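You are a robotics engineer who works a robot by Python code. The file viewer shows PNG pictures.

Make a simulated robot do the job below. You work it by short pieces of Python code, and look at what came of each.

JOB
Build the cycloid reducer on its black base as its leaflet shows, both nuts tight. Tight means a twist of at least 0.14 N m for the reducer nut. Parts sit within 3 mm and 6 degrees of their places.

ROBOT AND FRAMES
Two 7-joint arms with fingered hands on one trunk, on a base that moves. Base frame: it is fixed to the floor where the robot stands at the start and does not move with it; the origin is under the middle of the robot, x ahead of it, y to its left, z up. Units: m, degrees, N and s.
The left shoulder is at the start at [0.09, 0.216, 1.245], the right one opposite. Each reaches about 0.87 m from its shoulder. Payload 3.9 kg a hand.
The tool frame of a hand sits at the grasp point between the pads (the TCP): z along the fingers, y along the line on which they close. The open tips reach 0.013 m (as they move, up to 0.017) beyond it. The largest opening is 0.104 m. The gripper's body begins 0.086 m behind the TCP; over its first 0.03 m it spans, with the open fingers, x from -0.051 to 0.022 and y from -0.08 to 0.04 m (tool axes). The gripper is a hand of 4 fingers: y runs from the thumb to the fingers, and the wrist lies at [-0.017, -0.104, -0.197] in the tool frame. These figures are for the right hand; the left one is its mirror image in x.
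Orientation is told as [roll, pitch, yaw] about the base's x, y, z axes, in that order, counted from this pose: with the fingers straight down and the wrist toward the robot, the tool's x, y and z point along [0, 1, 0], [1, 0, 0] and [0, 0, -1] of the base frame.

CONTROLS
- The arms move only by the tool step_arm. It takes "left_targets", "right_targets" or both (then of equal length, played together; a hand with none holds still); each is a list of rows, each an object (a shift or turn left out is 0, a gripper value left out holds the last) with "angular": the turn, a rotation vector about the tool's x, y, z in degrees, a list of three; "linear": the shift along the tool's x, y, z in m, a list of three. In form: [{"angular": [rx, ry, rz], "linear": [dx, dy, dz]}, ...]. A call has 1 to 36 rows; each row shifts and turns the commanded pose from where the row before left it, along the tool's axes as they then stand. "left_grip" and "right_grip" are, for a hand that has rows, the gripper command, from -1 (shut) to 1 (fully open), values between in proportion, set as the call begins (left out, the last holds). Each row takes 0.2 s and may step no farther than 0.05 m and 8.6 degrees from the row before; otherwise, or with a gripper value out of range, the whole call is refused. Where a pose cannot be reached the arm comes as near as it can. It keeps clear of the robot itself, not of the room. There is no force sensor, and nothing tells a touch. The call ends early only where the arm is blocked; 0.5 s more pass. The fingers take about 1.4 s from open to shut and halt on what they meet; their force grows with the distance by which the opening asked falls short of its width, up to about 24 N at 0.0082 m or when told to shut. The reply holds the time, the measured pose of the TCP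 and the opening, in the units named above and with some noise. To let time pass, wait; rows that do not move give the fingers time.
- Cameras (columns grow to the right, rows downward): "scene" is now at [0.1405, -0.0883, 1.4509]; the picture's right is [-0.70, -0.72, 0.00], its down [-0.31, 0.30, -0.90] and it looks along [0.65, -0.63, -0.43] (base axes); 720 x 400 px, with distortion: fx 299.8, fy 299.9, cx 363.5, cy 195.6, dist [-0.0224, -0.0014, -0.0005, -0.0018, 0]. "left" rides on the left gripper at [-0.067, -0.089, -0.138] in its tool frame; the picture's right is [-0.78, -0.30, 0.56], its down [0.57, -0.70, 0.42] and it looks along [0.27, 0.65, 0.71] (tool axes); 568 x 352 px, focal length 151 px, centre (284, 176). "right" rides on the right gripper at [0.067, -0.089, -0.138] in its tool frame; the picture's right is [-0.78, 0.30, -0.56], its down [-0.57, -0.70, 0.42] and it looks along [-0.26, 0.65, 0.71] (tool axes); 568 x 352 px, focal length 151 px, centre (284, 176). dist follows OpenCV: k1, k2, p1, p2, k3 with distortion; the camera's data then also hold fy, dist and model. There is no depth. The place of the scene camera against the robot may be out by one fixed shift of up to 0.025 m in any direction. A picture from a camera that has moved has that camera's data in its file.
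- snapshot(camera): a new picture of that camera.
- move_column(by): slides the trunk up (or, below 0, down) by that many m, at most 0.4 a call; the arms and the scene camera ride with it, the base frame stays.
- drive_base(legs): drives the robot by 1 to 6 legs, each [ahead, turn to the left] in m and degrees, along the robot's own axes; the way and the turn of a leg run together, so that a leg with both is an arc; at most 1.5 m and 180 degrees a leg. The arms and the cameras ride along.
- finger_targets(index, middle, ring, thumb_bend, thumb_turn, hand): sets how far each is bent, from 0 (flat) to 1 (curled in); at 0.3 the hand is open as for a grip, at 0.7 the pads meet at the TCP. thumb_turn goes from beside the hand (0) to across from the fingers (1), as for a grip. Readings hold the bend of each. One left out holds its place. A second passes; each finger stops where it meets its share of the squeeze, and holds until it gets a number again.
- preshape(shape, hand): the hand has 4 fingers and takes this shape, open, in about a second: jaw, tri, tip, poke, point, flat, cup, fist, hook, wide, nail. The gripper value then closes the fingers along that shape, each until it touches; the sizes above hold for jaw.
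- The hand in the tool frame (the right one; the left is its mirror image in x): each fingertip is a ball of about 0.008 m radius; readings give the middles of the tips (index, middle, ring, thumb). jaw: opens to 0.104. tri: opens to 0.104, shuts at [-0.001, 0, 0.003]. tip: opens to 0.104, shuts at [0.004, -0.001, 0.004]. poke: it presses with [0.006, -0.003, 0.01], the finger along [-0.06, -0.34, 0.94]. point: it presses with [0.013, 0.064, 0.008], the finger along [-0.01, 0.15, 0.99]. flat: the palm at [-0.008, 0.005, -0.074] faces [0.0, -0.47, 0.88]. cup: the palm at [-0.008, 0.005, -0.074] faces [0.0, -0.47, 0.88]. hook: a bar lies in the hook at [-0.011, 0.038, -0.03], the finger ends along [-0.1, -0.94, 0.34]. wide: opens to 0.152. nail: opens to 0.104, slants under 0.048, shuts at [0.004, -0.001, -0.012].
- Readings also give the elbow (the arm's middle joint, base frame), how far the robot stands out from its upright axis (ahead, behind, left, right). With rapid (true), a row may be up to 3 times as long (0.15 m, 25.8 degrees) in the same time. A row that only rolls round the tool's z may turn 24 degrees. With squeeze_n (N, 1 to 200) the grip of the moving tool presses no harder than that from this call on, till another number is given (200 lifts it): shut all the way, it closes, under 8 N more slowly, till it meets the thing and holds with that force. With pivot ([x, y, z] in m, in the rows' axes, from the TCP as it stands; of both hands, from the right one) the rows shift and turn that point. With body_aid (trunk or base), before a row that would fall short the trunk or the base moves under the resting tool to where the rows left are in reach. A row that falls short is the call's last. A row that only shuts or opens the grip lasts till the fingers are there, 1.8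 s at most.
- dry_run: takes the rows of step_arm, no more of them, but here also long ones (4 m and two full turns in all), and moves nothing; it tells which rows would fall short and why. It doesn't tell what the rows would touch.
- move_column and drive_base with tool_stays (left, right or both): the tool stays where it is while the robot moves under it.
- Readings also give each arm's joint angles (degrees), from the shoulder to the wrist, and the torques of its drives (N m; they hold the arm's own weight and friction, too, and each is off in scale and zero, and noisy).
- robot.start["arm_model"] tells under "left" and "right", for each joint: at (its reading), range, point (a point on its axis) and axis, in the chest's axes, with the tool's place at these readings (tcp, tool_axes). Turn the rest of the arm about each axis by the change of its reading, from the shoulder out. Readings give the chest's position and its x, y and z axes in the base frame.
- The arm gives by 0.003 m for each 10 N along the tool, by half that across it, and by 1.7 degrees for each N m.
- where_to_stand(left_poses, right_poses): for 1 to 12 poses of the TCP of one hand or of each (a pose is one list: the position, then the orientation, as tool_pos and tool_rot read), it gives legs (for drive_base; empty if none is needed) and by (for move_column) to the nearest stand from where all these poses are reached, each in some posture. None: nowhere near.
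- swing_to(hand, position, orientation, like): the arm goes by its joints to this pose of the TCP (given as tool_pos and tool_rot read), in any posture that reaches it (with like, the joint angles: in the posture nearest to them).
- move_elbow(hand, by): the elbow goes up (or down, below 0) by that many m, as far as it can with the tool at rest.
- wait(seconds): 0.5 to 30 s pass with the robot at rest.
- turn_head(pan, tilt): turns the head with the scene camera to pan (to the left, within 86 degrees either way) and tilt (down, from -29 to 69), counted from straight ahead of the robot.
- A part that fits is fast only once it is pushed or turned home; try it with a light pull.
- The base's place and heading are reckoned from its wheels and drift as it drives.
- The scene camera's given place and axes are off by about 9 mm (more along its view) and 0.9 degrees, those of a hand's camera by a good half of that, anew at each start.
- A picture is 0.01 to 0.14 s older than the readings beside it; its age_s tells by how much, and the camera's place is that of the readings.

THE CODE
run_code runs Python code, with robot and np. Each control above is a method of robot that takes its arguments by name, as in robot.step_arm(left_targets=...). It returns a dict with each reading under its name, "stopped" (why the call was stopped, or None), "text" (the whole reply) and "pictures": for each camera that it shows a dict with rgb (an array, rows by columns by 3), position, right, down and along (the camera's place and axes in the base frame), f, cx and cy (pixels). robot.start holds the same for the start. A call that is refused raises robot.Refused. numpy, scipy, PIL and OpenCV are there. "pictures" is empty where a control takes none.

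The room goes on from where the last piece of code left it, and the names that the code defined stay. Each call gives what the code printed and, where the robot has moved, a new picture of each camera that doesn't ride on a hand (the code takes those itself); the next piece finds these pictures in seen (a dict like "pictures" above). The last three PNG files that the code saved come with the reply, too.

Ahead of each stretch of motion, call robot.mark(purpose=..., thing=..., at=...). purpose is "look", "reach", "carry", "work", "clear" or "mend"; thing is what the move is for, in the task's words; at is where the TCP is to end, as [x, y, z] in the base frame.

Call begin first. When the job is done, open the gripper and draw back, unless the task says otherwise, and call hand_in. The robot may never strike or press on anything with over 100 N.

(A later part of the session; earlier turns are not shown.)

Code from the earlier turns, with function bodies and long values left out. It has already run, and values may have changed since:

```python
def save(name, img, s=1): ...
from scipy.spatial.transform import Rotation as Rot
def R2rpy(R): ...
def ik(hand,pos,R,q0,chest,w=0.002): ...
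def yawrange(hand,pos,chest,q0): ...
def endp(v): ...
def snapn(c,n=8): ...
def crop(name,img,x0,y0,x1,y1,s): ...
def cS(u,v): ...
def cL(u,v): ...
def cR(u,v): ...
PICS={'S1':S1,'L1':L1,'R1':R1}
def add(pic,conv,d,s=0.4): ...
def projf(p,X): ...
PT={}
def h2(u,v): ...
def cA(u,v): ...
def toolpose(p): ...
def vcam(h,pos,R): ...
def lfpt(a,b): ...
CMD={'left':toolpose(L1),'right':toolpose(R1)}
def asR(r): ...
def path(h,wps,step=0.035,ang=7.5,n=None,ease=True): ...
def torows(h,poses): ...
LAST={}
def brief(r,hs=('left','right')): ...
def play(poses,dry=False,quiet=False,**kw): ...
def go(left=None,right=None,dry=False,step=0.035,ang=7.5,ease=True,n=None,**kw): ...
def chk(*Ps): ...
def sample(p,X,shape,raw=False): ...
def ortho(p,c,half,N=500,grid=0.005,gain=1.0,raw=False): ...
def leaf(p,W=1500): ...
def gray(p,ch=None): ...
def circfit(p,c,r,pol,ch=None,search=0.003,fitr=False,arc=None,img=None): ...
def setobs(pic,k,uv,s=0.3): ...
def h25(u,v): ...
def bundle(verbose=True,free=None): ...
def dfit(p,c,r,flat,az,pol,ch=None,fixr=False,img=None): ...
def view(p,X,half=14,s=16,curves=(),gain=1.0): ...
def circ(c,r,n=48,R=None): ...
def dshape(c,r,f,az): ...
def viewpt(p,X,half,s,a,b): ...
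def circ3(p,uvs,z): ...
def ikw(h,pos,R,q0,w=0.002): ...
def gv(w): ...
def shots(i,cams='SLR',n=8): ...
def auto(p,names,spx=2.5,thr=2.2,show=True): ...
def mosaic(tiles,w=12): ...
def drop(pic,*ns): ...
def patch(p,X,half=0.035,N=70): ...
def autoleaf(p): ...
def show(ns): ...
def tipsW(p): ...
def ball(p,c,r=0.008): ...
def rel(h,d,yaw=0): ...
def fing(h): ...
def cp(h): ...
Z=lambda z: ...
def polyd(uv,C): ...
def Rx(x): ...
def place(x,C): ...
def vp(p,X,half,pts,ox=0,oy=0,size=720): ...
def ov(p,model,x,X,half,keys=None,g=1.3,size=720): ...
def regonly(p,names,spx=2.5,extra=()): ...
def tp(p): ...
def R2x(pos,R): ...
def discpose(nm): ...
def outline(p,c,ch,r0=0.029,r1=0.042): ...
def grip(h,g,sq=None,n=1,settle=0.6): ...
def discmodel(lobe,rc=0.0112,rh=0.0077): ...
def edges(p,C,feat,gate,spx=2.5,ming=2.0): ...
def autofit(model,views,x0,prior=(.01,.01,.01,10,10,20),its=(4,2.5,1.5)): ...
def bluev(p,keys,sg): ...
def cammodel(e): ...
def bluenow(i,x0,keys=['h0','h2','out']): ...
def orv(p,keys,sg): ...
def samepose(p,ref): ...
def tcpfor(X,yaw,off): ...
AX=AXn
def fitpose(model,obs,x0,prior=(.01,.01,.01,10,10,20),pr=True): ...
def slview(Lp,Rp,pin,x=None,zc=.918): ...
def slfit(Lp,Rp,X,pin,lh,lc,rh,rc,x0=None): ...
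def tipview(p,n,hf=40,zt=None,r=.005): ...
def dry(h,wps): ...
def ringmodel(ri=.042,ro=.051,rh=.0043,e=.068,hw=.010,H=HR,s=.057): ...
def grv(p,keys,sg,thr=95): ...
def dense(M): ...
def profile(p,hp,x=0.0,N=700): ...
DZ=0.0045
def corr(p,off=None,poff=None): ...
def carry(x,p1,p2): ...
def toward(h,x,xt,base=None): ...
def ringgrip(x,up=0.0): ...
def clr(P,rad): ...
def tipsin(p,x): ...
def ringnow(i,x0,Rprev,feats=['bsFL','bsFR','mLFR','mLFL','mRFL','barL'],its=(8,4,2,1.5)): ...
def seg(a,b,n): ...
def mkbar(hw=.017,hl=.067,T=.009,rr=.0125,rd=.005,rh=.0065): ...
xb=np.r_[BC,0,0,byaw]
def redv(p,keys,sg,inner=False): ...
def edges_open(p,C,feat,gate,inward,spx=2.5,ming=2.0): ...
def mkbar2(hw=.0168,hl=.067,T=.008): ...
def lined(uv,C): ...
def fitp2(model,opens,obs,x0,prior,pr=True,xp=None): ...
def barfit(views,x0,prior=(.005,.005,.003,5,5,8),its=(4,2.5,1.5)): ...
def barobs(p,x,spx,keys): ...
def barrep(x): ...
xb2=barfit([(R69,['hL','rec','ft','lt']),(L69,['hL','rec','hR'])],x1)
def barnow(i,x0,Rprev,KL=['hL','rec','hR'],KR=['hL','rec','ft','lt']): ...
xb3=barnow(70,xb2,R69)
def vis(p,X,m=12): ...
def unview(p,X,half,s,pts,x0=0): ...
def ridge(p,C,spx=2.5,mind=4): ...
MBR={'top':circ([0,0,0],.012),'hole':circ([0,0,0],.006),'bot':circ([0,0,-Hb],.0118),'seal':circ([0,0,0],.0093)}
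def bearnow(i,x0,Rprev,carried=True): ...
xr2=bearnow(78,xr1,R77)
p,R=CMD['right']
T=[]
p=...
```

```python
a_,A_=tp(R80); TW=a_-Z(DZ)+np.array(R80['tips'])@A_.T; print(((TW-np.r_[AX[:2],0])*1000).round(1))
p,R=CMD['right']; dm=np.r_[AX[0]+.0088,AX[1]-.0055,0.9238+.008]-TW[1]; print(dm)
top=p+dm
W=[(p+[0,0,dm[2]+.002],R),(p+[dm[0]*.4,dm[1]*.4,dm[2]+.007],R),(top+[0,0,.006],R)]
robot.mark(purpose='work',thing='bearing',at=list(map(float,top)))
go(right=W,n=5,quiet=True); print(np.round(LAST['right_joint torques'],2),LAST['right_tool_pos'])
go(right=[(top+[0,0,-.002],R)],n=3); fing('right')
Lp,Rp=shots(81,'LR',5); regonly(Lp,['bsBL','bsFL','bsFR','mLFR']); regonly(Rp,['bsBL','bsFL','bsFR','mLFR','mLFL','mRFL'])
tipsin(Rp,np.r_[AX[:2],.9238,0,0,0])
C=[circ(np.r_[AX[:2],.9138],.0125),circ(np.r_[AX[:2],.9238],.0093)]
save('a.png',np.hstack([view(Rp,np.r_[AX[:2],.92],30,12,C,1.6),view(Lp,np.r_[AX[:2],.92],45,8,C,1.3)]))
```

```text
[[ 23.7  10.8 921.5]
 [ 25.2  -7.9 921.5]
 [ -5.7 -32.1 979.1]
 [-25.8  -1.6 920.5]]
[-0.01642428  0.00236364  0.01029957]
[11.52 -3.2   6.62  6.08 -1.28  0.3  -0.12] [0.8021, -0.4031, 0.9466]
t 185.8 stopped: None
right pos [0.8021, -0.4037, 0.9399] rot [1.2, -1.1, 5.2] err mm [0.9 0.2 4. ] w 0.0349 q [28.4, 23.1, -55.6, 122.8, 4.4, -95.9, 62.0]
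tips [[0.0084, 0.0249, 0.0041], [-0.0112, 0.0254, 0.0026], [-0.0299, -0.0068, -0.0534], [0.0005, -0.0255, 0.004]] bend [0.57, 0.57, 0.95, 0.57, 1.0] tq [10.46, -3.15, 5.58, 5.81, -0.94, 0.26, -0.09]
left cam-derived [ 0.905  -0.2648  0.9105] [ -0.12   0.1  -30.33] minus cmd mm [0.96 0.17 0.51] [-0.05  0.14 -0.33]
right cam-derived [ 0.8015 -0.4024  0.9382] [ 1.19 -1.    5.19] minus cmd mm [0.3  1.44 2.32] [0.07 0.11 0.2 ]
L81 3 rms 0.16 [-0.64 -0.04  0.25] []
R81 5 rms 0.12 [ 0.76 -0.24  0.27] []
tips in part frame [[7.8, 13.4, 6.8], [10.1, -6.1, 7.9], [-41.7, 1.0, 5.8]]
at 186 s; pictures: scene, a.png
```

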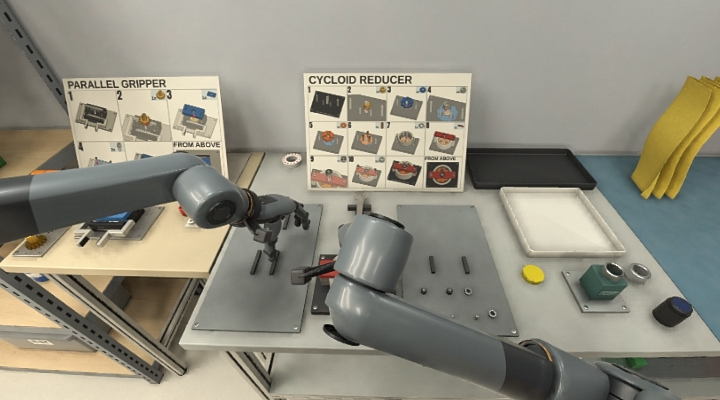

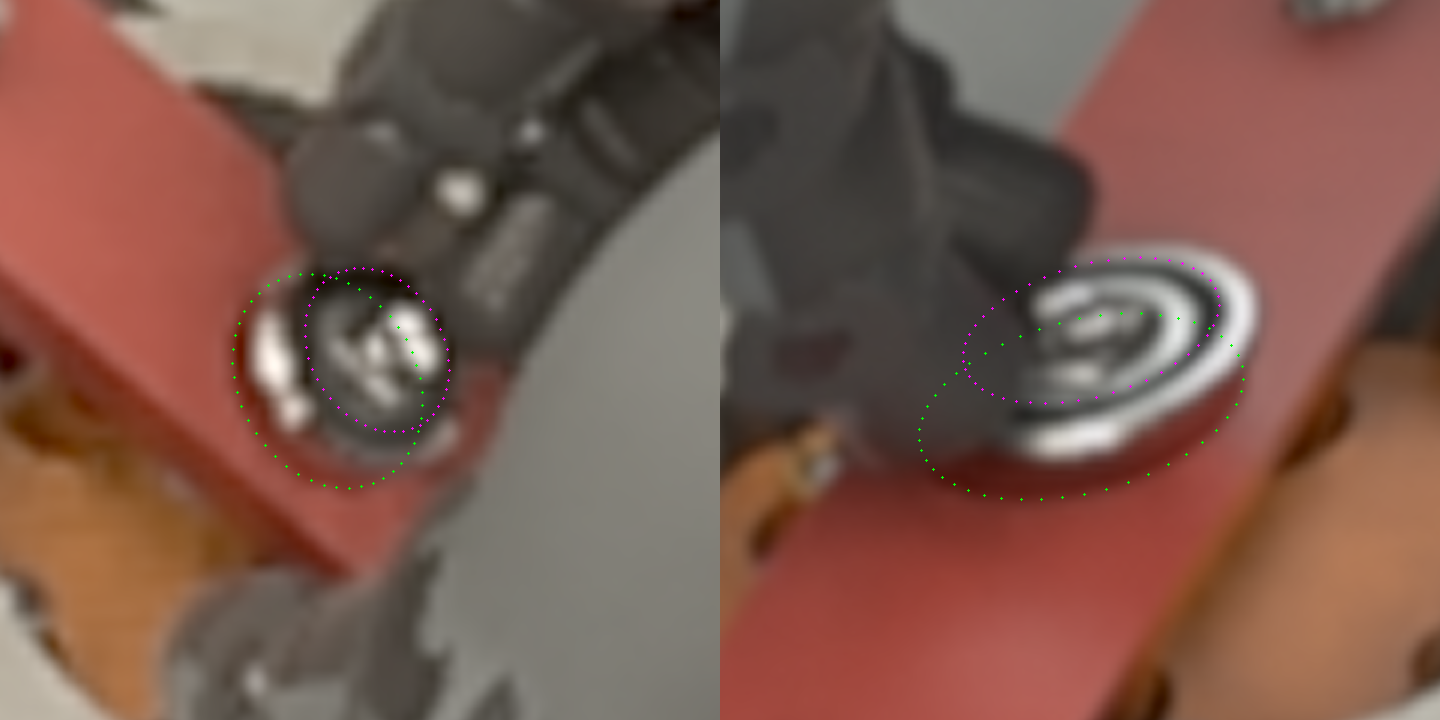

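```python
def sealfit(ps,x0,pri=(.0003,.0003,.004,6,6,.01),sel=None):
    x=np.array(x0,float)
    for it in range(3):
        ob=[]
        for p in ps:
            e=np.array(ridge(p,place(x,MBR['seal']),2.2 if p['cam']=='left' else 1.5,12 if p['cam']=='left' else 4))
            ob.append((p,'seal',e,.3 if p['cam']=='left' else .5))
        x=fitpose(MBR,ob,np.r_[AX[:2],x[2],0,0,x[5]],pri,pr=it==2)
    print([len(o[2]) for o in ob]); return x
x=sealfit([L81],np.r_[AX[:2],.923,0,0,5]); sealfit([L81],x,(.0003,.0003,.004,.01,.01,.01))
save('a.png',np.hstack([view(L80,np.r_[AX[:2],.92],36,10,[],1.),view(L81,np.r_[AX[:2],.92],36,10,[place(x,MBR['seal'])],1.)]))
```

```text
pose [ 0.8191 -0.4054  0.9226] tilt x,y [-0.6 -0.7] yaw 5.0 sd [0.08 0.3  0.31 0.6  1.29 0.01] rms 0.44
[28]
pose [ 0.8191 -0.4053  0.9226] tilt x,y [-0. -0.] yaw 5.0 sd [0.07 0.31 0.31 0.01 0.01 0.01] rms 0.48
[28]
at 186 s; pictures: a.png
```

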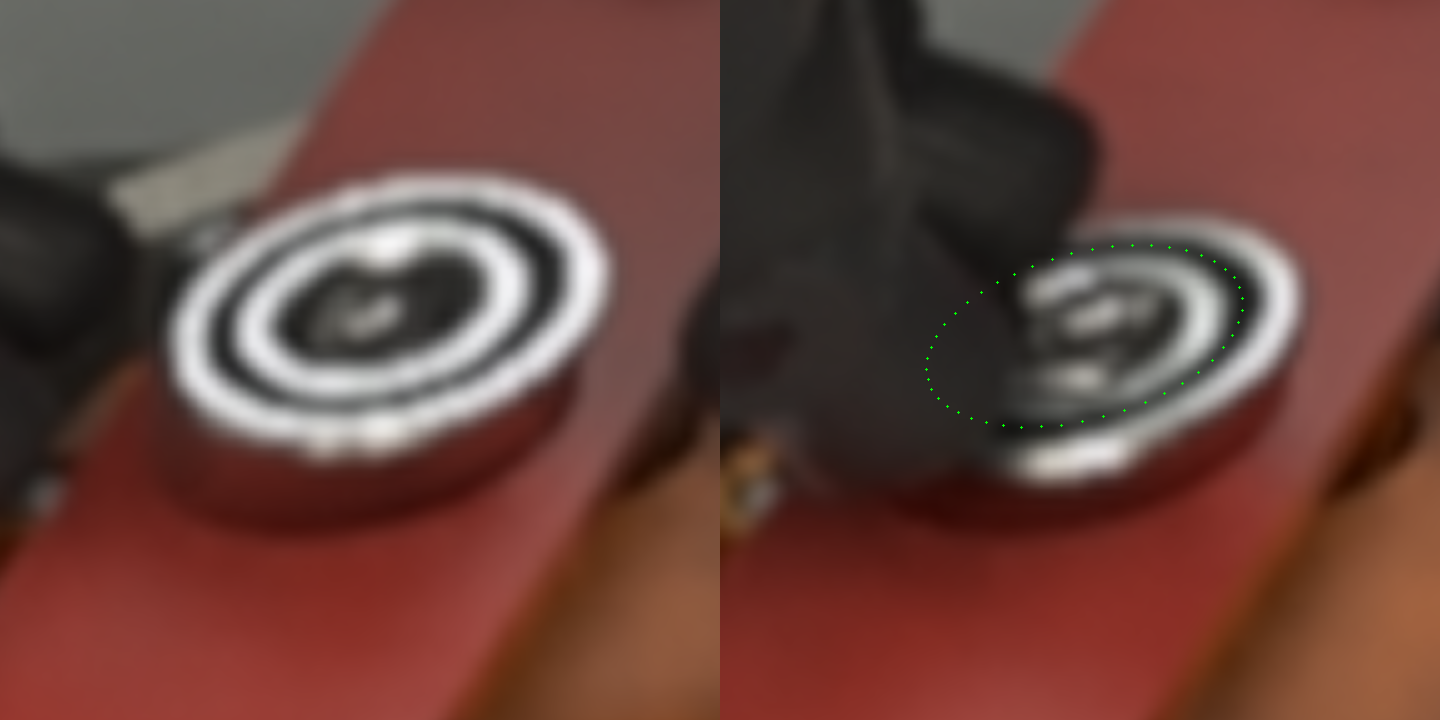

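```python
def hexc(af,z=0,n=8):
    V=np.array([[np.cos(a),np.sin(a),0] for a in np.radians(30+60*np.arange(7))])*af/2/np.cos(np.pi/6); V[:,2]=z
    return np.vstack([np.linspace(V[i],V[i+1],n,endpoint=False) for i in range(6)])   # flats face 0,60,.. deg
T=[]
for k,nm in (('R66','nut1'),('R67','nut1'),('R74','nut1'),('R66','nut2'),('R67','nut2'),('R74','nut2')):
    T.append(ortho(PICS[k],PT[nm],0.012,400,0.005,1.0))
save('a.png',mosaic(T,3))
T=[]
for k,nm,hf in (('L77','studR',16),('L80','studL',16),('R74','studR',14),('R80','studL',11),('L73','studR',16),('R66','studR',18)):
    T.append(view(PICS[k],PT[nm]-[0,0,.004],hf,230/hf,[circ(PT[nm],.0032),circ(np.r_[PT[nm][:2],.9138],.004)],1.3)[:458,:458])
save('b.png',mosaic(T,3))
```

```text
at 186 s; pictures: a.png, b.png
```

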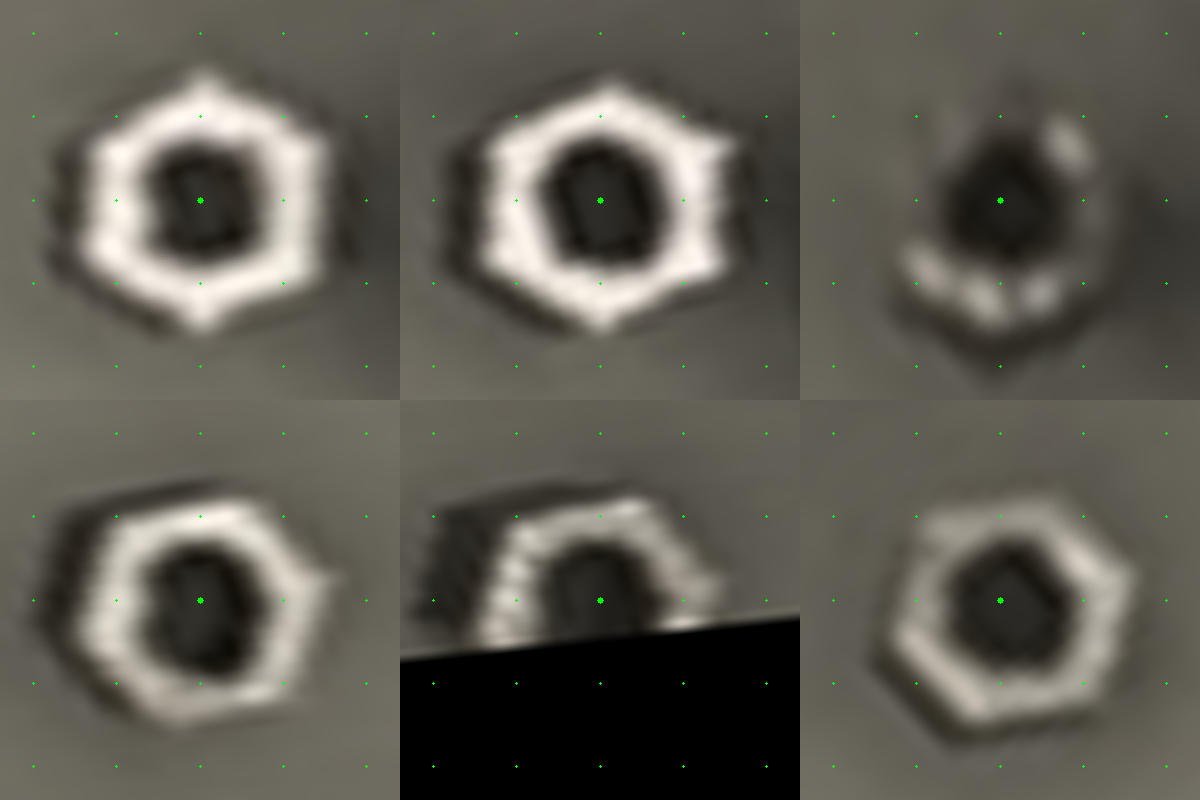

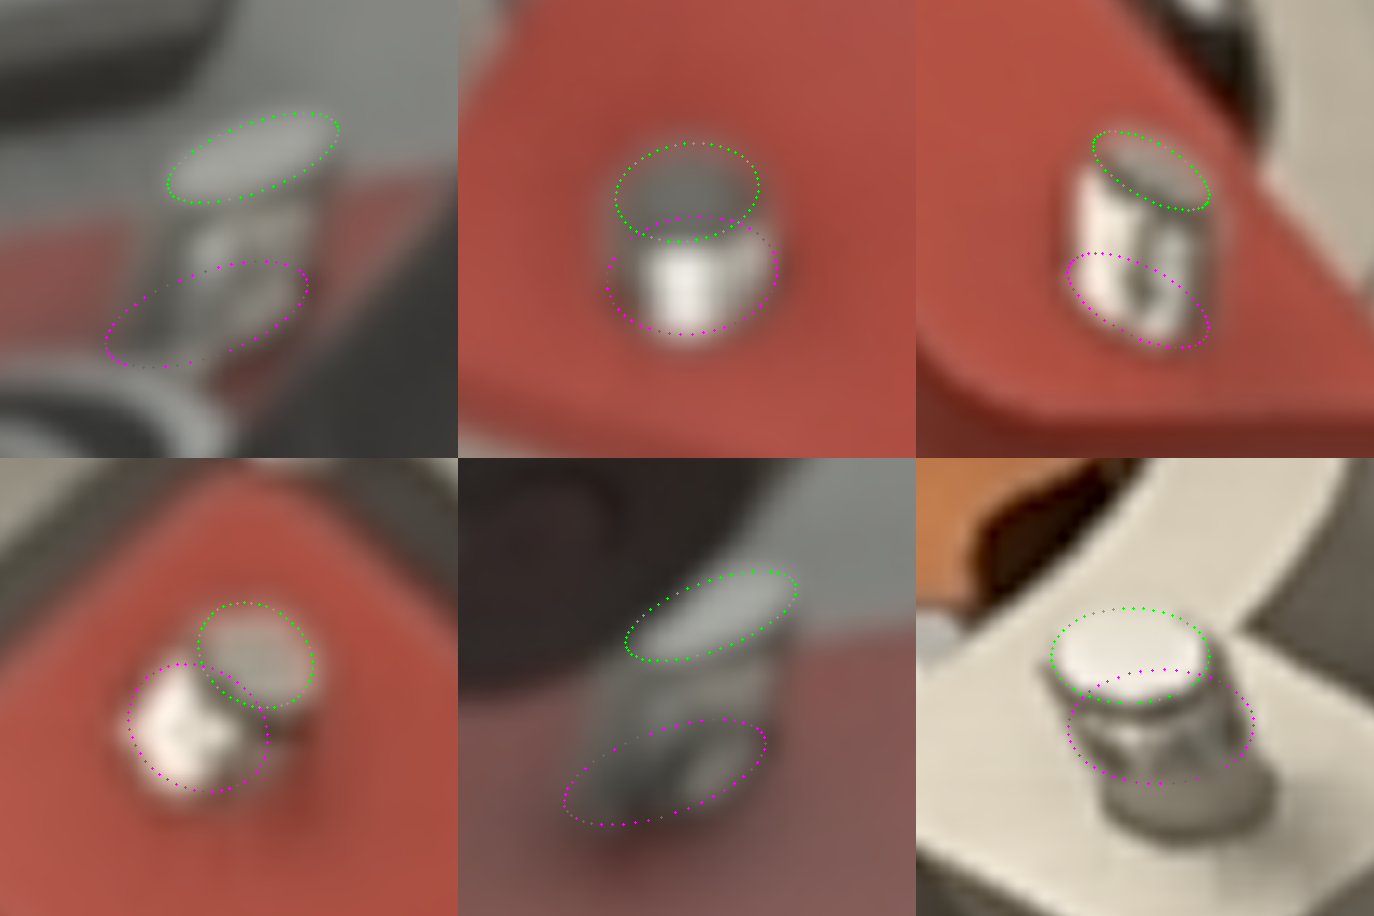

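```python
N1=PT['nut1']+[-.0002,-.0002,0]; N2=PT['nut2']+[-.0004,-.0004,0]
p0=CMD['right'][0]; yn=28
gp=tcpfor(np.r_[N1[:2],0.90],yn,[0.004,-0.001,0])
W0=[(p0+[0,0,.012],None),(np.r_[0.80,-0.46,0.957],12),(np.r_[0.792,-0.555,0.94],22)]
W1=[(gp+[0,0.01,.008],yn),(gp,yn)]
if dry('right',W0+W1+[(gp-[0,0,.035],yn)]):
    robot.mark(purpose='reach',thing='first nut',at=[float(gp[0]),float(gp[1]),0.868])
    go(right=W0,quiet=True)
    r=robot.preshape(shape='nail',hand='right'); LAST.update(r); fing('right'); print(r['right_width'])
    go(right=W1,right_grip=gv(0.024),n=7); fing('right')
    Sp,Lp,Rp=shots(82,'SLR',6); regonly(Rp,['bsFL','bsFR','bsBR','mRFL','mRFR']); regonly(Lp,['bsBL','bsFL','bsFR','mLFR'])
    save('a.png',np.clip(Rp['f32'],0,255).astype(np.uint8),2.4)
    a_,A_=tp(Rp); TW=a_-Z(DZ)+np.array(Rp['tips'])@A_.T; print(((TW-N1)*1000).round(1))
    save('b.png',np.hstack([view(Rp,N1+[0,0,.012],40,9,[N1+hexc(.013)@Rot.from_euler('z',28,degrees=True).as_matrix().T,TW],1.5),view(Lp,np.r_[AX[:2],.92],36,10,[circ(np.r_[AX[:2],.9228],.0093)],1.)]))
    sealfit([Lp],np.r_[AX[:2],.923,0,0,5])
```

```text
every row is in reach
tips [[0.0121, 0.0581, 0.0027], [-0.0111, -0.0038, -0.0426], [-0.0299, -0.0068, -0.0534], [0.0007, -0.059, 0.0005]] bend [0.3, 0.91, 0.95, 0.31, 0.98] tq [9.3, 2.66, 7.39, 6.05, -1.17, 0.55, -0.12]
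0.103
t 190.3 stopped: None
right pos [0.7887, -0.6303, 0.9021] rot [0.0, -0.2, 27.8] err mm [ 0.2 -1.7  2.1] w 0.0247 q [-2.5, 56.5, -20.5, 134.6, 39.6, -63.2, 18.5]
tips [[0.0088, 0.0184, -0.0114], [-0.0112, -0.0043, -0.0461], [-0.0299, -0.0068, -0.0534], [0.0005, -0.0221, -0.0129]] bend [0.72, 0.93, 0.95, 0.5, 1.0] tq [8.35, 4.93, 7.99, 5.9, -1.11, 0.52, -0.08]
left cam-derived [ 0.905  -0.2648  0.9103] [ -0.12   0.11 -30.32] minus cmd mm [1.04 0.18 0.3 ] [-0.05  0.15 -0.32]
right cam-derived [ 0.789  -0.6295  0.9015] [ 2.000e-02 -2.600e-01  2.784e+01] minus cmd mm [ 0.44 -0.92  1.47] [ 0.14 -0.22 -0.16]
R82 5 rms 0.27 [-0.43  0.55 -1.15] []
L82 3 rms 0.17 [-0.69 -0.02  0.26] []
[[ 14.8  12.9  41. ]
 [  4.  -15.5  75.6]
 [ 10.5 -33.2  82.9]
 [-17.1 -13.3  42.3]]
pose [ 0.8191 -0.405   0.9227] tilt x,y [-1.1 -0.8] yaw 5.0 sd [0.11 0.41 0.41 0.64 0.87 0.01] rms 0.5
[38]
at 190 s; pictures: scene, a.png, b.png
```

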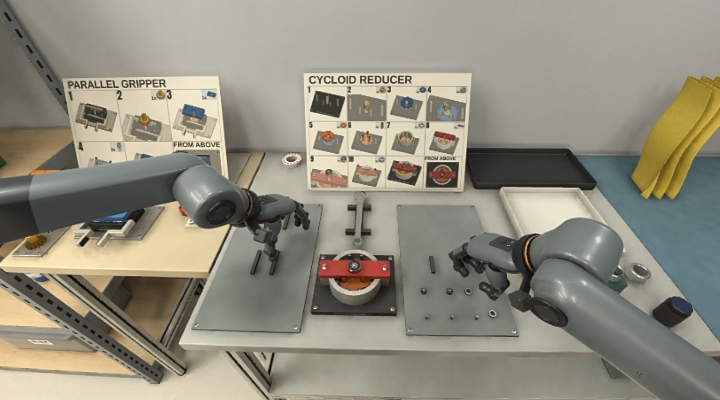

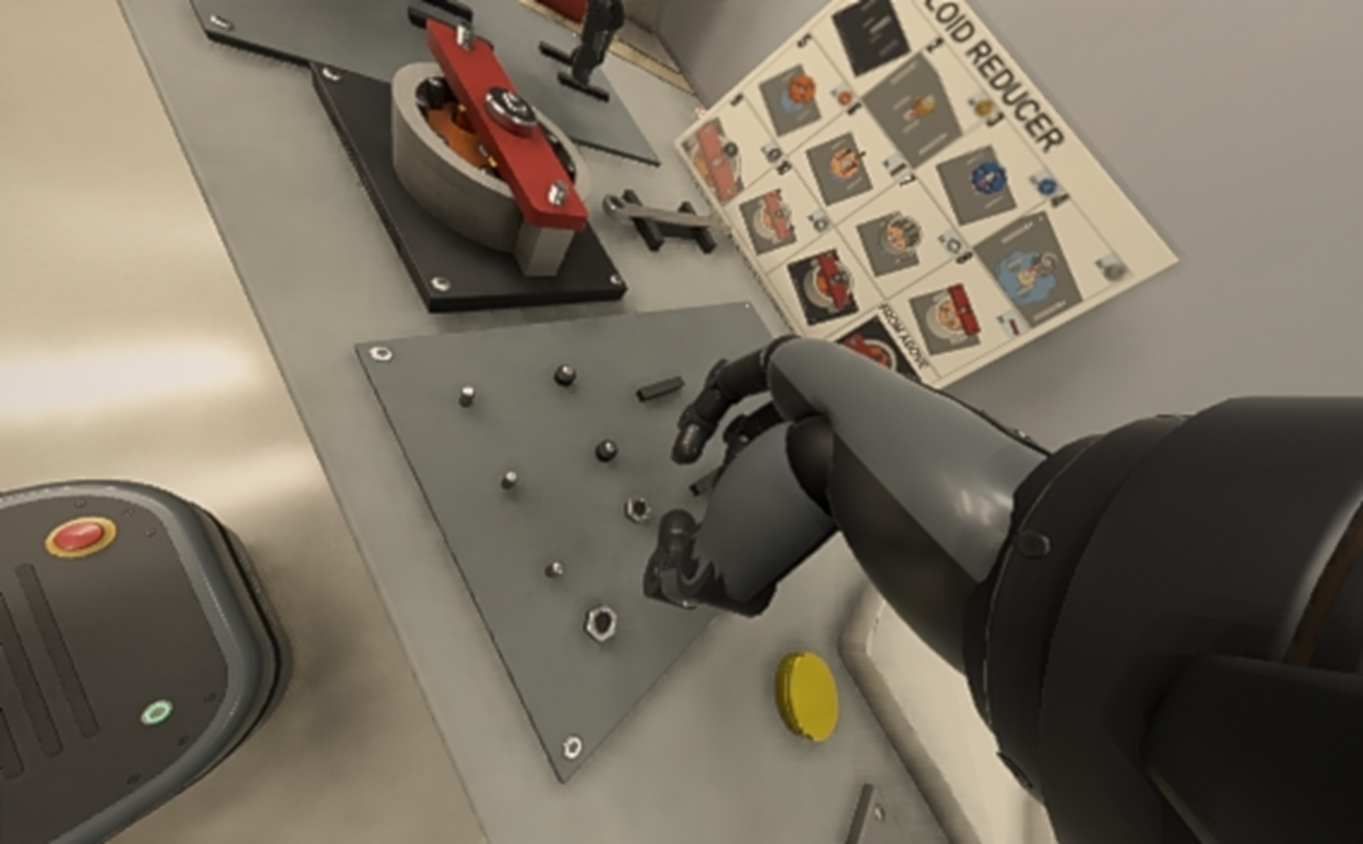

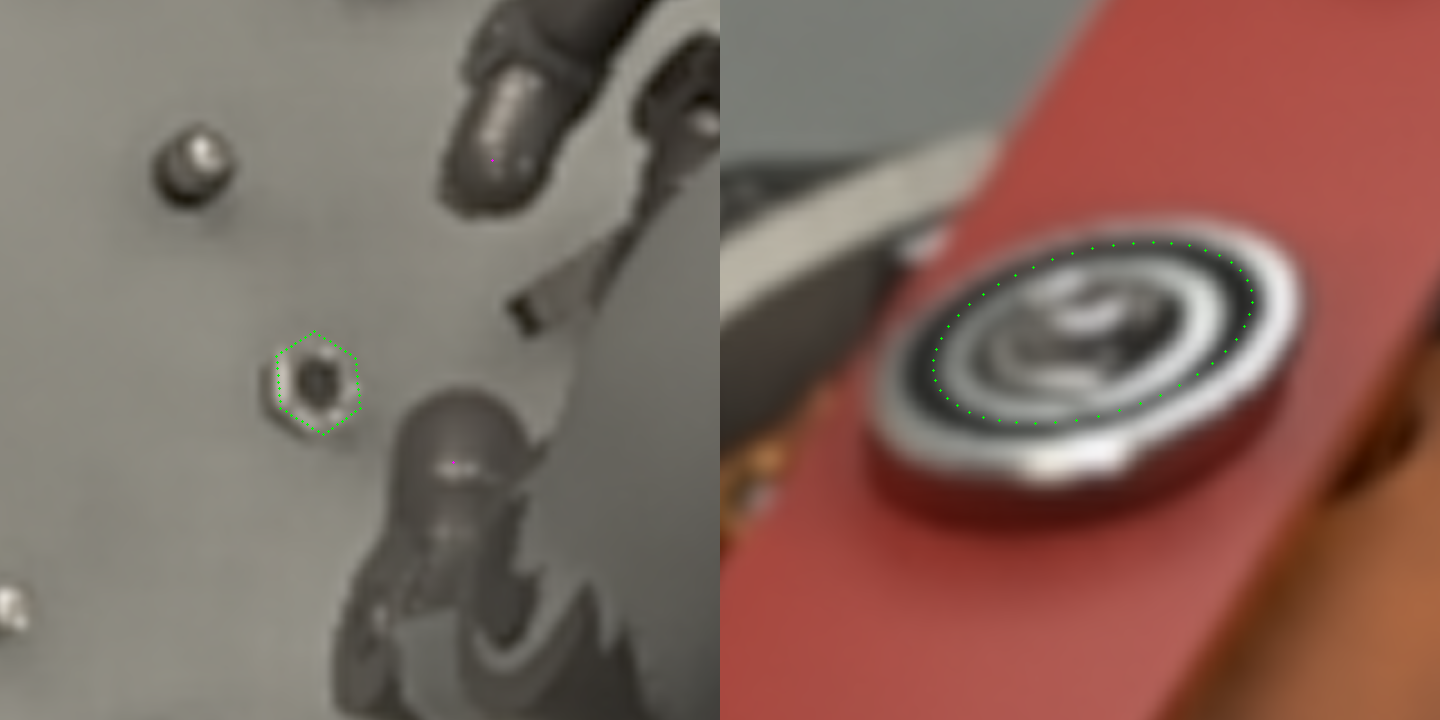

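```python
def tipsw(p): 
    a_,A_=tp(p); return (a_-Z(DZ)+np.array(p['tips'])@A_.T)[[0,3]]
def Rz(a): return Rot.from_euler('z',a,degrees=True).as_matrix()
NP=np.array([0.0042,-0.0015,-0.012])
a_,A_=tp(R82); err=a_-CMD['right'][0]; print(err)
yn=17
tcp=tcpfor(np.r_[N1[:2],0.859+DZ+0.0125],yn,NP)-[err[0]*.5,err[1]*.5,0.002]
go(right=[(tcp+[0,0,.012],yn),(tcp,yn)],n=5); fing('right')
Rp,=shots(83,'R',6); regonly(Rp,['bsFL','bsFR','bsBR','mRFL','mRFR']); TW=tipsw(Rp); print(((TW-np.r_[N1[:2],.859])*1000).round(1),((TW.mean(0)-N1)*1000).round(1))
save('a.png',view(Rp,N1+[0,0,.002],30,14,[N1+hexc(.013)@Rz(28).T,TW],1.7))
```

```text
[-5.07812957e-05 -3.76722837e-04  2.77821747e-04]
t 191.7 stopped: None
right pos [0.7914, -0.6285, 0.8648] rot [0.1, -0.1, 17.0] err mm [3.  0.4 2.8] w 0.0243 q [-4.7, 50.2, -25.6, 131.2, 24.6, -63.4, 28.8]
tips [[0.0091, 0.0186, -0.0125], [-0.0108, -0.0025, -0.046], [-0.0299, -0.0068, -0.0534], [0.0003, -0.0203, -0.0132]] bend [0.72, 0.93, 0.95, 0.5, 1.0] tq [7.18, 4.12, 7.45, 6.88, -1.2, 0.66, -0.16]
right cam-derived [ 0.7893 -0.6284  0.864 ] [ 0.14 -0.12 16.91] minus cmd mm [0.9  0.54 2.02] [ 0.17 -0.08 -0.09]
R83 4 rms 0.27 [-0.62  0.14 -0.27] []
[[ 18.1  11.4  12.8]
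 [-16.6  -8.4  13.4]] [0.7 1.5 5.8]
at 192 s; pictures: scene, a.png
```

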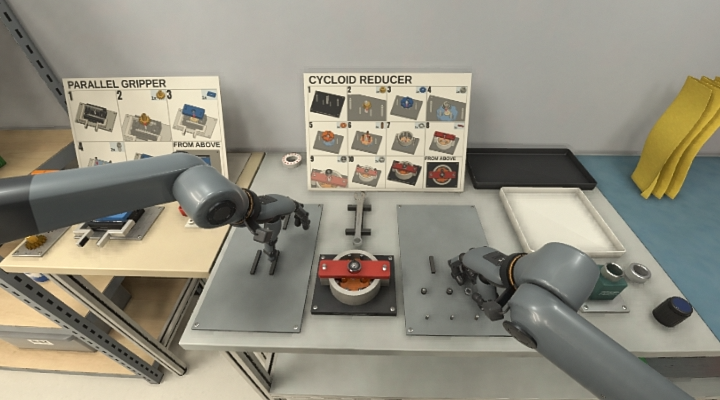

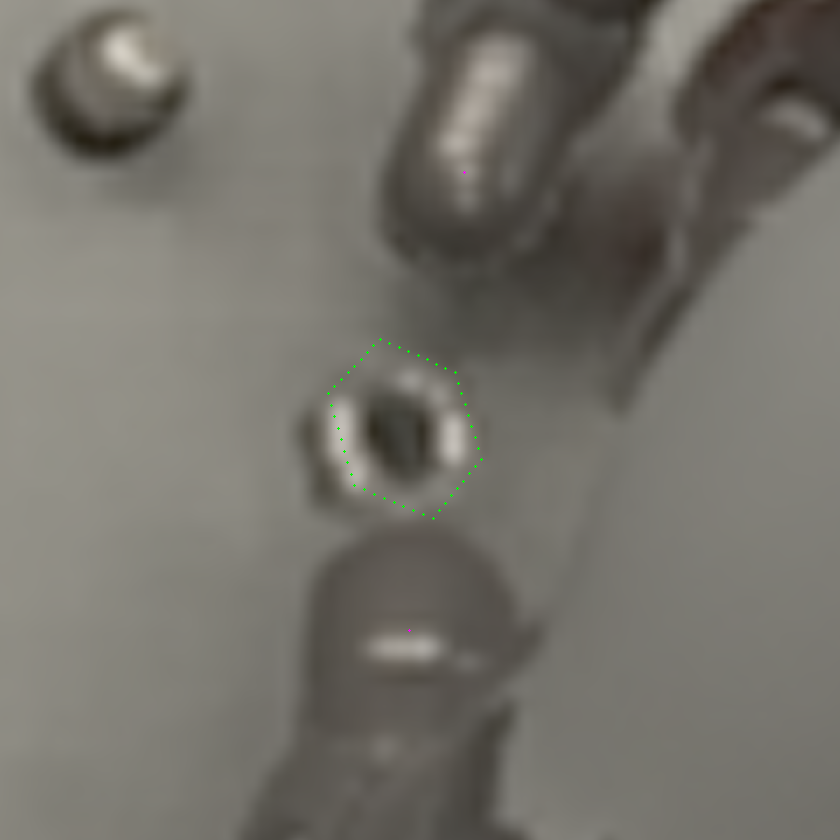

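```python
go(right=[rel('right',[-.0009,-.0013,-.002]),rel('right',[-.0009,-.0013,-.0052])],n=3); fing('right')
Rp,=shots(84,'R',3); regonly(Rp,['bsFL','bsFR','bsBR','mRFL','mRFR']); TW=tipsw(Rp); print(((TW-np.r_[N1[:2],.859])*1000).round(1),((TW.mean(0)-N1)*1000).round(1))
grip('right',-1,5)
Rq,=shots(85,'R',6); regonly(Rq,['bsFL','bsFR','bsBR','mRFL','mRFR']); TW2=tipsw(Rq); print(((TW2-np.r_[N1[:2],.859])*1000).round(1),((TW2.mean(0)-N1)*1000).round(1))
save('a.png',np.hstack([view(Rp,N1+[0,0,.002],25,14,[N1+hexc(.013)@Rz(28).T,TW],1.7),view(Rq,N1+[0,0,.002],25,14,[N1+hexc(.013)@Rz(28).T,TW2],1.7)]))
```

```text
t 192.5 stopped: None
right pos [0.7895, -0.6297, 0.8613] rot [0.2, -0.2, 17.1] err mm [2.  0.5 4.5] w 0.0242 q [-5.1, 50.1, -25.7, 130.8, 24.3, -62.7, 28.5]
tips [[0.0091, 0.0186, -0.0125], [-0.0108, -0.0025, -0.046], [-0.0299, -0.0068, -0.0534], [0.0003, -0.0203, -0.0132]] bend [0.72, 0.93, 0.95, 0.5, 1.0] tq [6.23, 4.27, 6.84, 6.34, -0.84, 0.43, -0.1]
right cam-derived [ 0.7898 -0.629   0.8603] [ 0.17 -0.22 17.14] minus cmd mm [2.25 1.29 3.54] [ 0.23 -0.16  0.14]
R84 4 rms 0.48 [-0.32  0.25 -0.74] []
[[ 18.7  11.1   8.7]
 [-15.8  -8.8   9.2]] [1.5 1.1 1.7]
t 194.7 stopped: None
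right pos [0.7899, -0.6284, 0.8617] rot [0.2, -0.2, 17.1] err mm [2.4 1.8 4.9] w 0.0084 q [-5.1, 50.0, -25.8, 130.7, 24.2, -62.7, 28.6]
tips [[0.0078, 0.0085, -0.0126], [-0.0115, -0.0031, -0.0548], [-0.0299, -0.0062, -0.0616], [-0.0004, -0.0152, -0.0141]] bend [0.75, 1.0, 1.0, 0.5, 1.0] tq [6.22, 4.44, 6.53, 5.7, -0.82, 0.26, -0.16]
right cam-derived [ 0.7897 -0.6286  0.8603] [ 0.19 -0.22 17.1 ] minus cmd mm [2.2  1.64 3.52] [ 0.24 -0.15  0.1 ]
R85 4 rms 0.31 [-1.22 -0.13 -0.36] []
[[  8.5   6.7   9.1]
 [-11.7  -8.1  10.5]] [-1.6 -0.7  2.5]
at 195 s; pictures: scene, a.png
```

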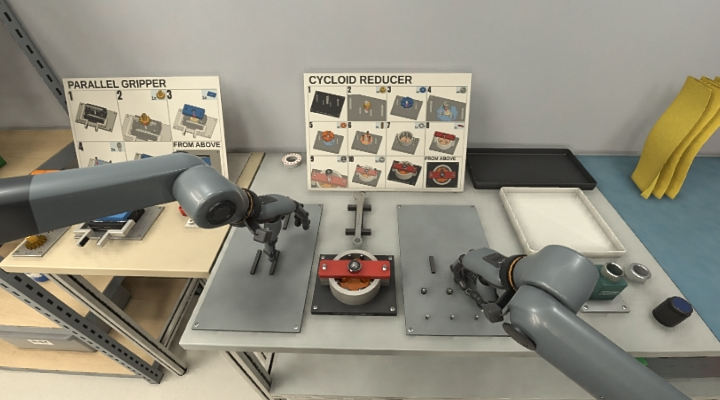

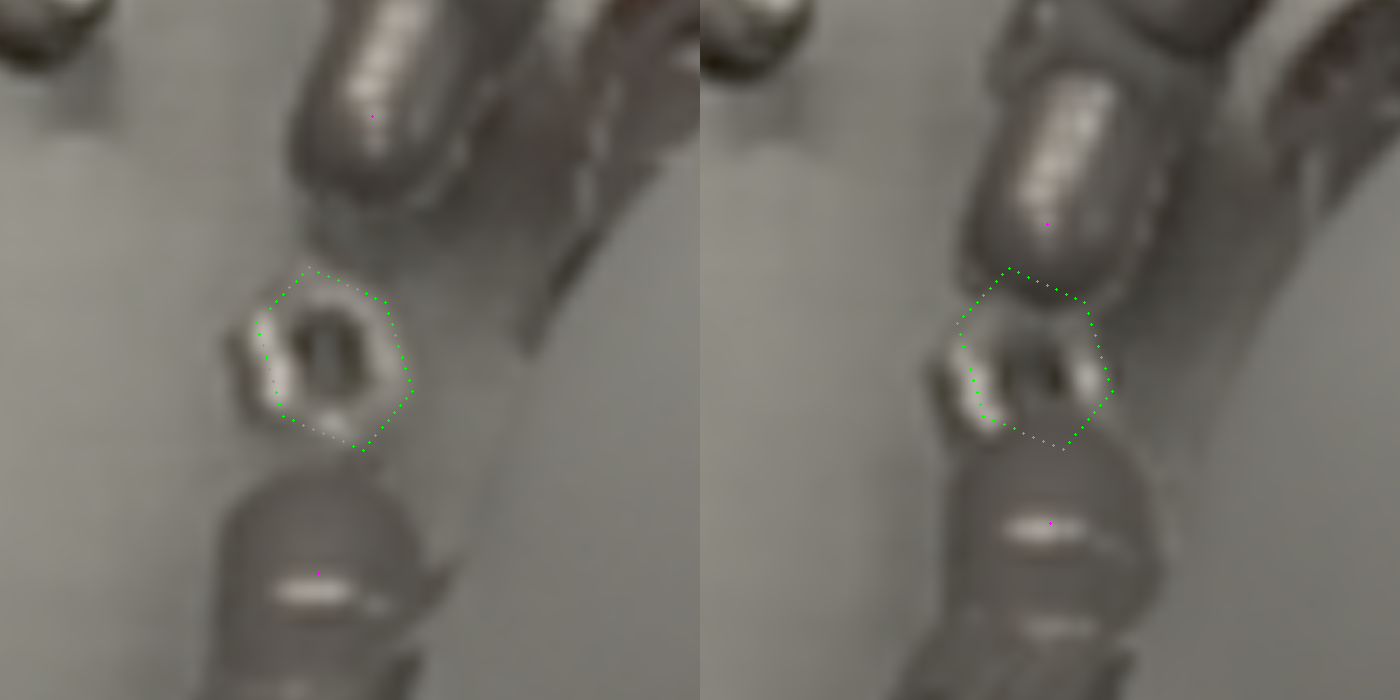

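```python
robot.mark(purpose='carry',thing='first nut',at=[float(PT['studR'][0]),float(PT['studR'][1]),0.93])
go(right=[rel('right',[0,0,.028])],n=4,ease=False); fing('right')
Rp,=shots(86,'R',8); regonly(Rp,['bsFL','bsFR','bsBR','mRFL','mRFR']); TW=tipsw(Rp)
xn=carry(np.r_[N1+[-.001,-.0006,0],0,0,28],R85,Rp); print(xn.round(4))
MN={'hex':hexc(.013),'hole':circ([0,0,0],.0036,32),'hexb':hexc(.013,-.007)}
save('a.png',np.hstack([view(Rp,xn[:3],25,14,[place(xn,MN['hex']),TW,place(xn,MN['hexb'])],1.7),view(Rp,xn[:3],25,14,[],1.7)]))
```

```text
t 195.9 stopped: None
right pos [0.7878, -0.6299, 0.8876] rot [0.2, -0.2, 17.1] err mm [0.3 0.3 2.8] w 0.0074 q [-4.3, 51.6, -23.3, 134.1, 27.2, -66.1, 29.1]
tips [[0.0078, 0.0085, -0.0126], [-0.0115, -0.0031, -0.0548], [-0.0299, -0.0062, -0.0616], [-0.0004, -0.0152, -0.0141]] bend [0.75, 1.0, 1.0, 0.5, 1.0] tq [7.81, 4.98, 7.47, 6.43, -1.07, 0.52, -0.14]
right cam-derived [ 0.7885 -0.6305  0.8866] [ 0.17 -0.17 17.07] minus cmd mm [ 1.   -0.3   1.77] [ 0.21 -0.12  0.07]
R86 5 rms 0.44 [-0.51  0.89 -0.68] [('mRFR', [0.2, -1.1])]
[ 0.7843 -0.6268  0.8922 -0.0343  0.042  28.0995]
at 196 s; pictures: scene, a.png
```

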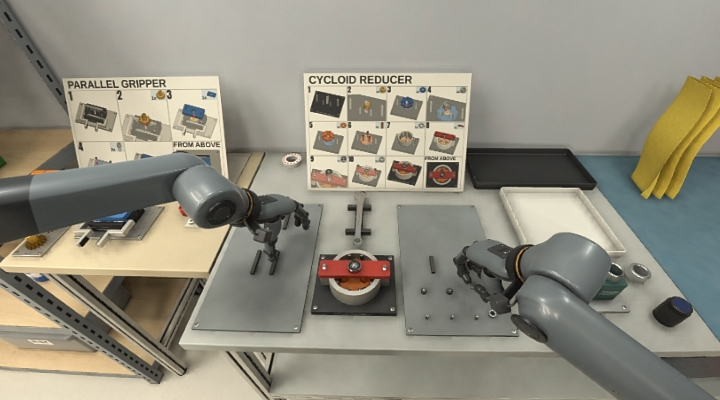

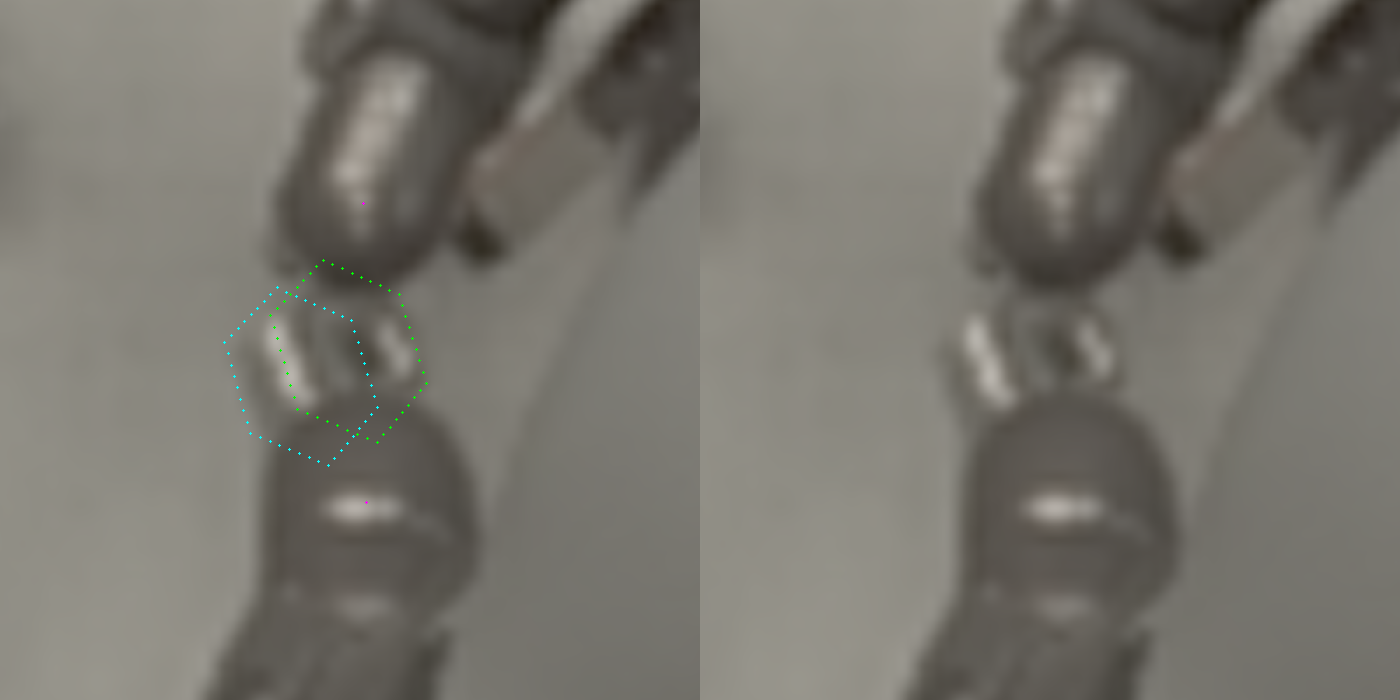

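```python
a_,A_=tp(R86); NO=A_.T@(xn[:3]+Z(DZ)-a_); print(NO)   # nut top centre in the tool frame
SR,SL=PT['studR'].copy(),PT['studL'].copy()
def atnut(X,yaw,off=None): return (tcpfor(np.array(X)+Z(DZ),yaw,NO if off is None else off),yaw)
for S_ in (SR,SL):
    W=[atnut([0.795,-0.56,0.935],60),atnut(np.r_[S_[:2],0.94],120),atnut(np.r_[S_[:2],0.935],170)]+[atnut(np.r_[S_[:2],0.925],y) for y in (180,190,200,210,220,230)]
    poses=[(np.array(w[0]),asR(w[1])) for w in W]
    print(robot.dry_run(right_targets=torows('right',poses))['text'][:700])
```

```text
[ 0.00363967 -0.00273551 -0.01084495]
every row is in reach
right fingertips at the last pose, as now bent (base frame): [[0.811, -0.473, 0.934], [0.804, -0.452, 0.977], [0.792, -0.437, 0.984], [0.82, -0.45, 0.936]]
right hand would fall short: row 8, 9 (row 8: the arm would meet the other arm; short by 0.001 m and 10.0 degrees; the last pose is in reach with the trunk moved by -0.05 m; with body_aid the robot looks for a place from which the rows are in reach)
right fingertips at the last pose, as now bent (base frame): [[0.819, -0.359, 0.934], [0.812, -0.338, 0.977], [0.8, -0.323, 0.984], [0.828, -0.336, 0.936]]
at 196 s; pictures: scene
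```

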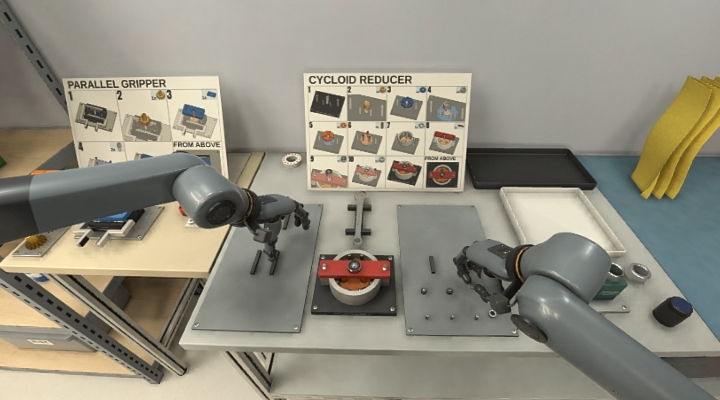

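```python
W=[atnut([0.787,-0.615,0.915],30),atnut([0.798,-0.55,0.94],85),atnut([0.811,-0.48,0.944],150),atnut(np.r_[SR[:2],0.938],174),atnut(np.r_[SR[:2],0.9335],178)]
if dry('right',W):
    go(right=W); fing('right')
    Lp,Rp=shots(87,'LR',8); regonly(Lp,['bsBL','bsFL','bsFR','mLFR']); regonly(Rp,['bsBL','bsBR','bsFL','bsFR','mLFR','mLFL','mRFL','mRFR'])
    xn1=carry(xn,R86,Rp); print(xn1.round(4),((xn1[:2]-SR[:2])*1000).round(1))
    def nutview(ps,x,S_,hs=(22,30),plain=True):
        C=[place(x,MN['hex']),circ(S_,.0032),place(x,MN['hexb']),place(x,MN['hole'])]; X=(x[:3]+S_)/2
        save('a.png',np.hstack([view(p,X,h,350/h,C,1.6)[:699,:699] for p,h in zip(ps,hs)]))
        if plain: save('b.png',np.hstack([view(p,X,h,350/h,[],1.6)[:699,:699] for p,h in zip(ps,hs)]))
        return X
    XV=nutview([Rp,Lp],xn1,SR)
    save('c.png',np.hstack([np.clip(Rp['f32'],0,255).astype(np.uint8),np.clip(Lp['f32'],0,255).astype(np.uint8)]),1.3)
```

```text
every row is in reach
t 201.0 stopped: None
right pos [0.8124, -0.4573, 0.9287] rot [0.0, -0.1, 177.9] err mm [0.4 1.5 1.5] w 0.0074 q [71.7, 31.9, -68.0, 83.7, 111.8, -104.4, -111.8]
tips [[0.0078, 0.0085, -0.0126], [-0.0115, -0.0031, -0.0548], [-0.0296, -0.005, -0.0633], [0.0004, -0.0144, -0.0134]] bend [0.75, 1.0, 1.0, 0.5, 1.0] tq [17.42, 3.22, 9.55, 1.46, -0.11, -0.29, -0.17]
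left cam-derived [ 0.9047 -0.2654  0.9113] [ -0.15   0.08 -30.24] minus cmd mm [ 0.74 -0.35  1.31] [-0.09  0.14 -0.24]
right cam-derived [ 0.8135 -0.4575  0.9285] [ 2.0000e-02 -1.2000e-01  1.7792e+02] minus cmd mm [1.49 1.36 1.32] [-0.01  0.12 -0.08]
L87 3 rms 0.17 [-0.16  0.66 -0.04] []
R87 4 rms 0.21 [-1.24 -0.23  0.08] []
[ 8.147000e-01 -4.615000e-01  9.349000e-01  1.590000e-01 -4.120000e-02
 -1.711174e+02] [0.1 1.1]
at 201 s; pictures: scene, a.png, b.png, c.png
```

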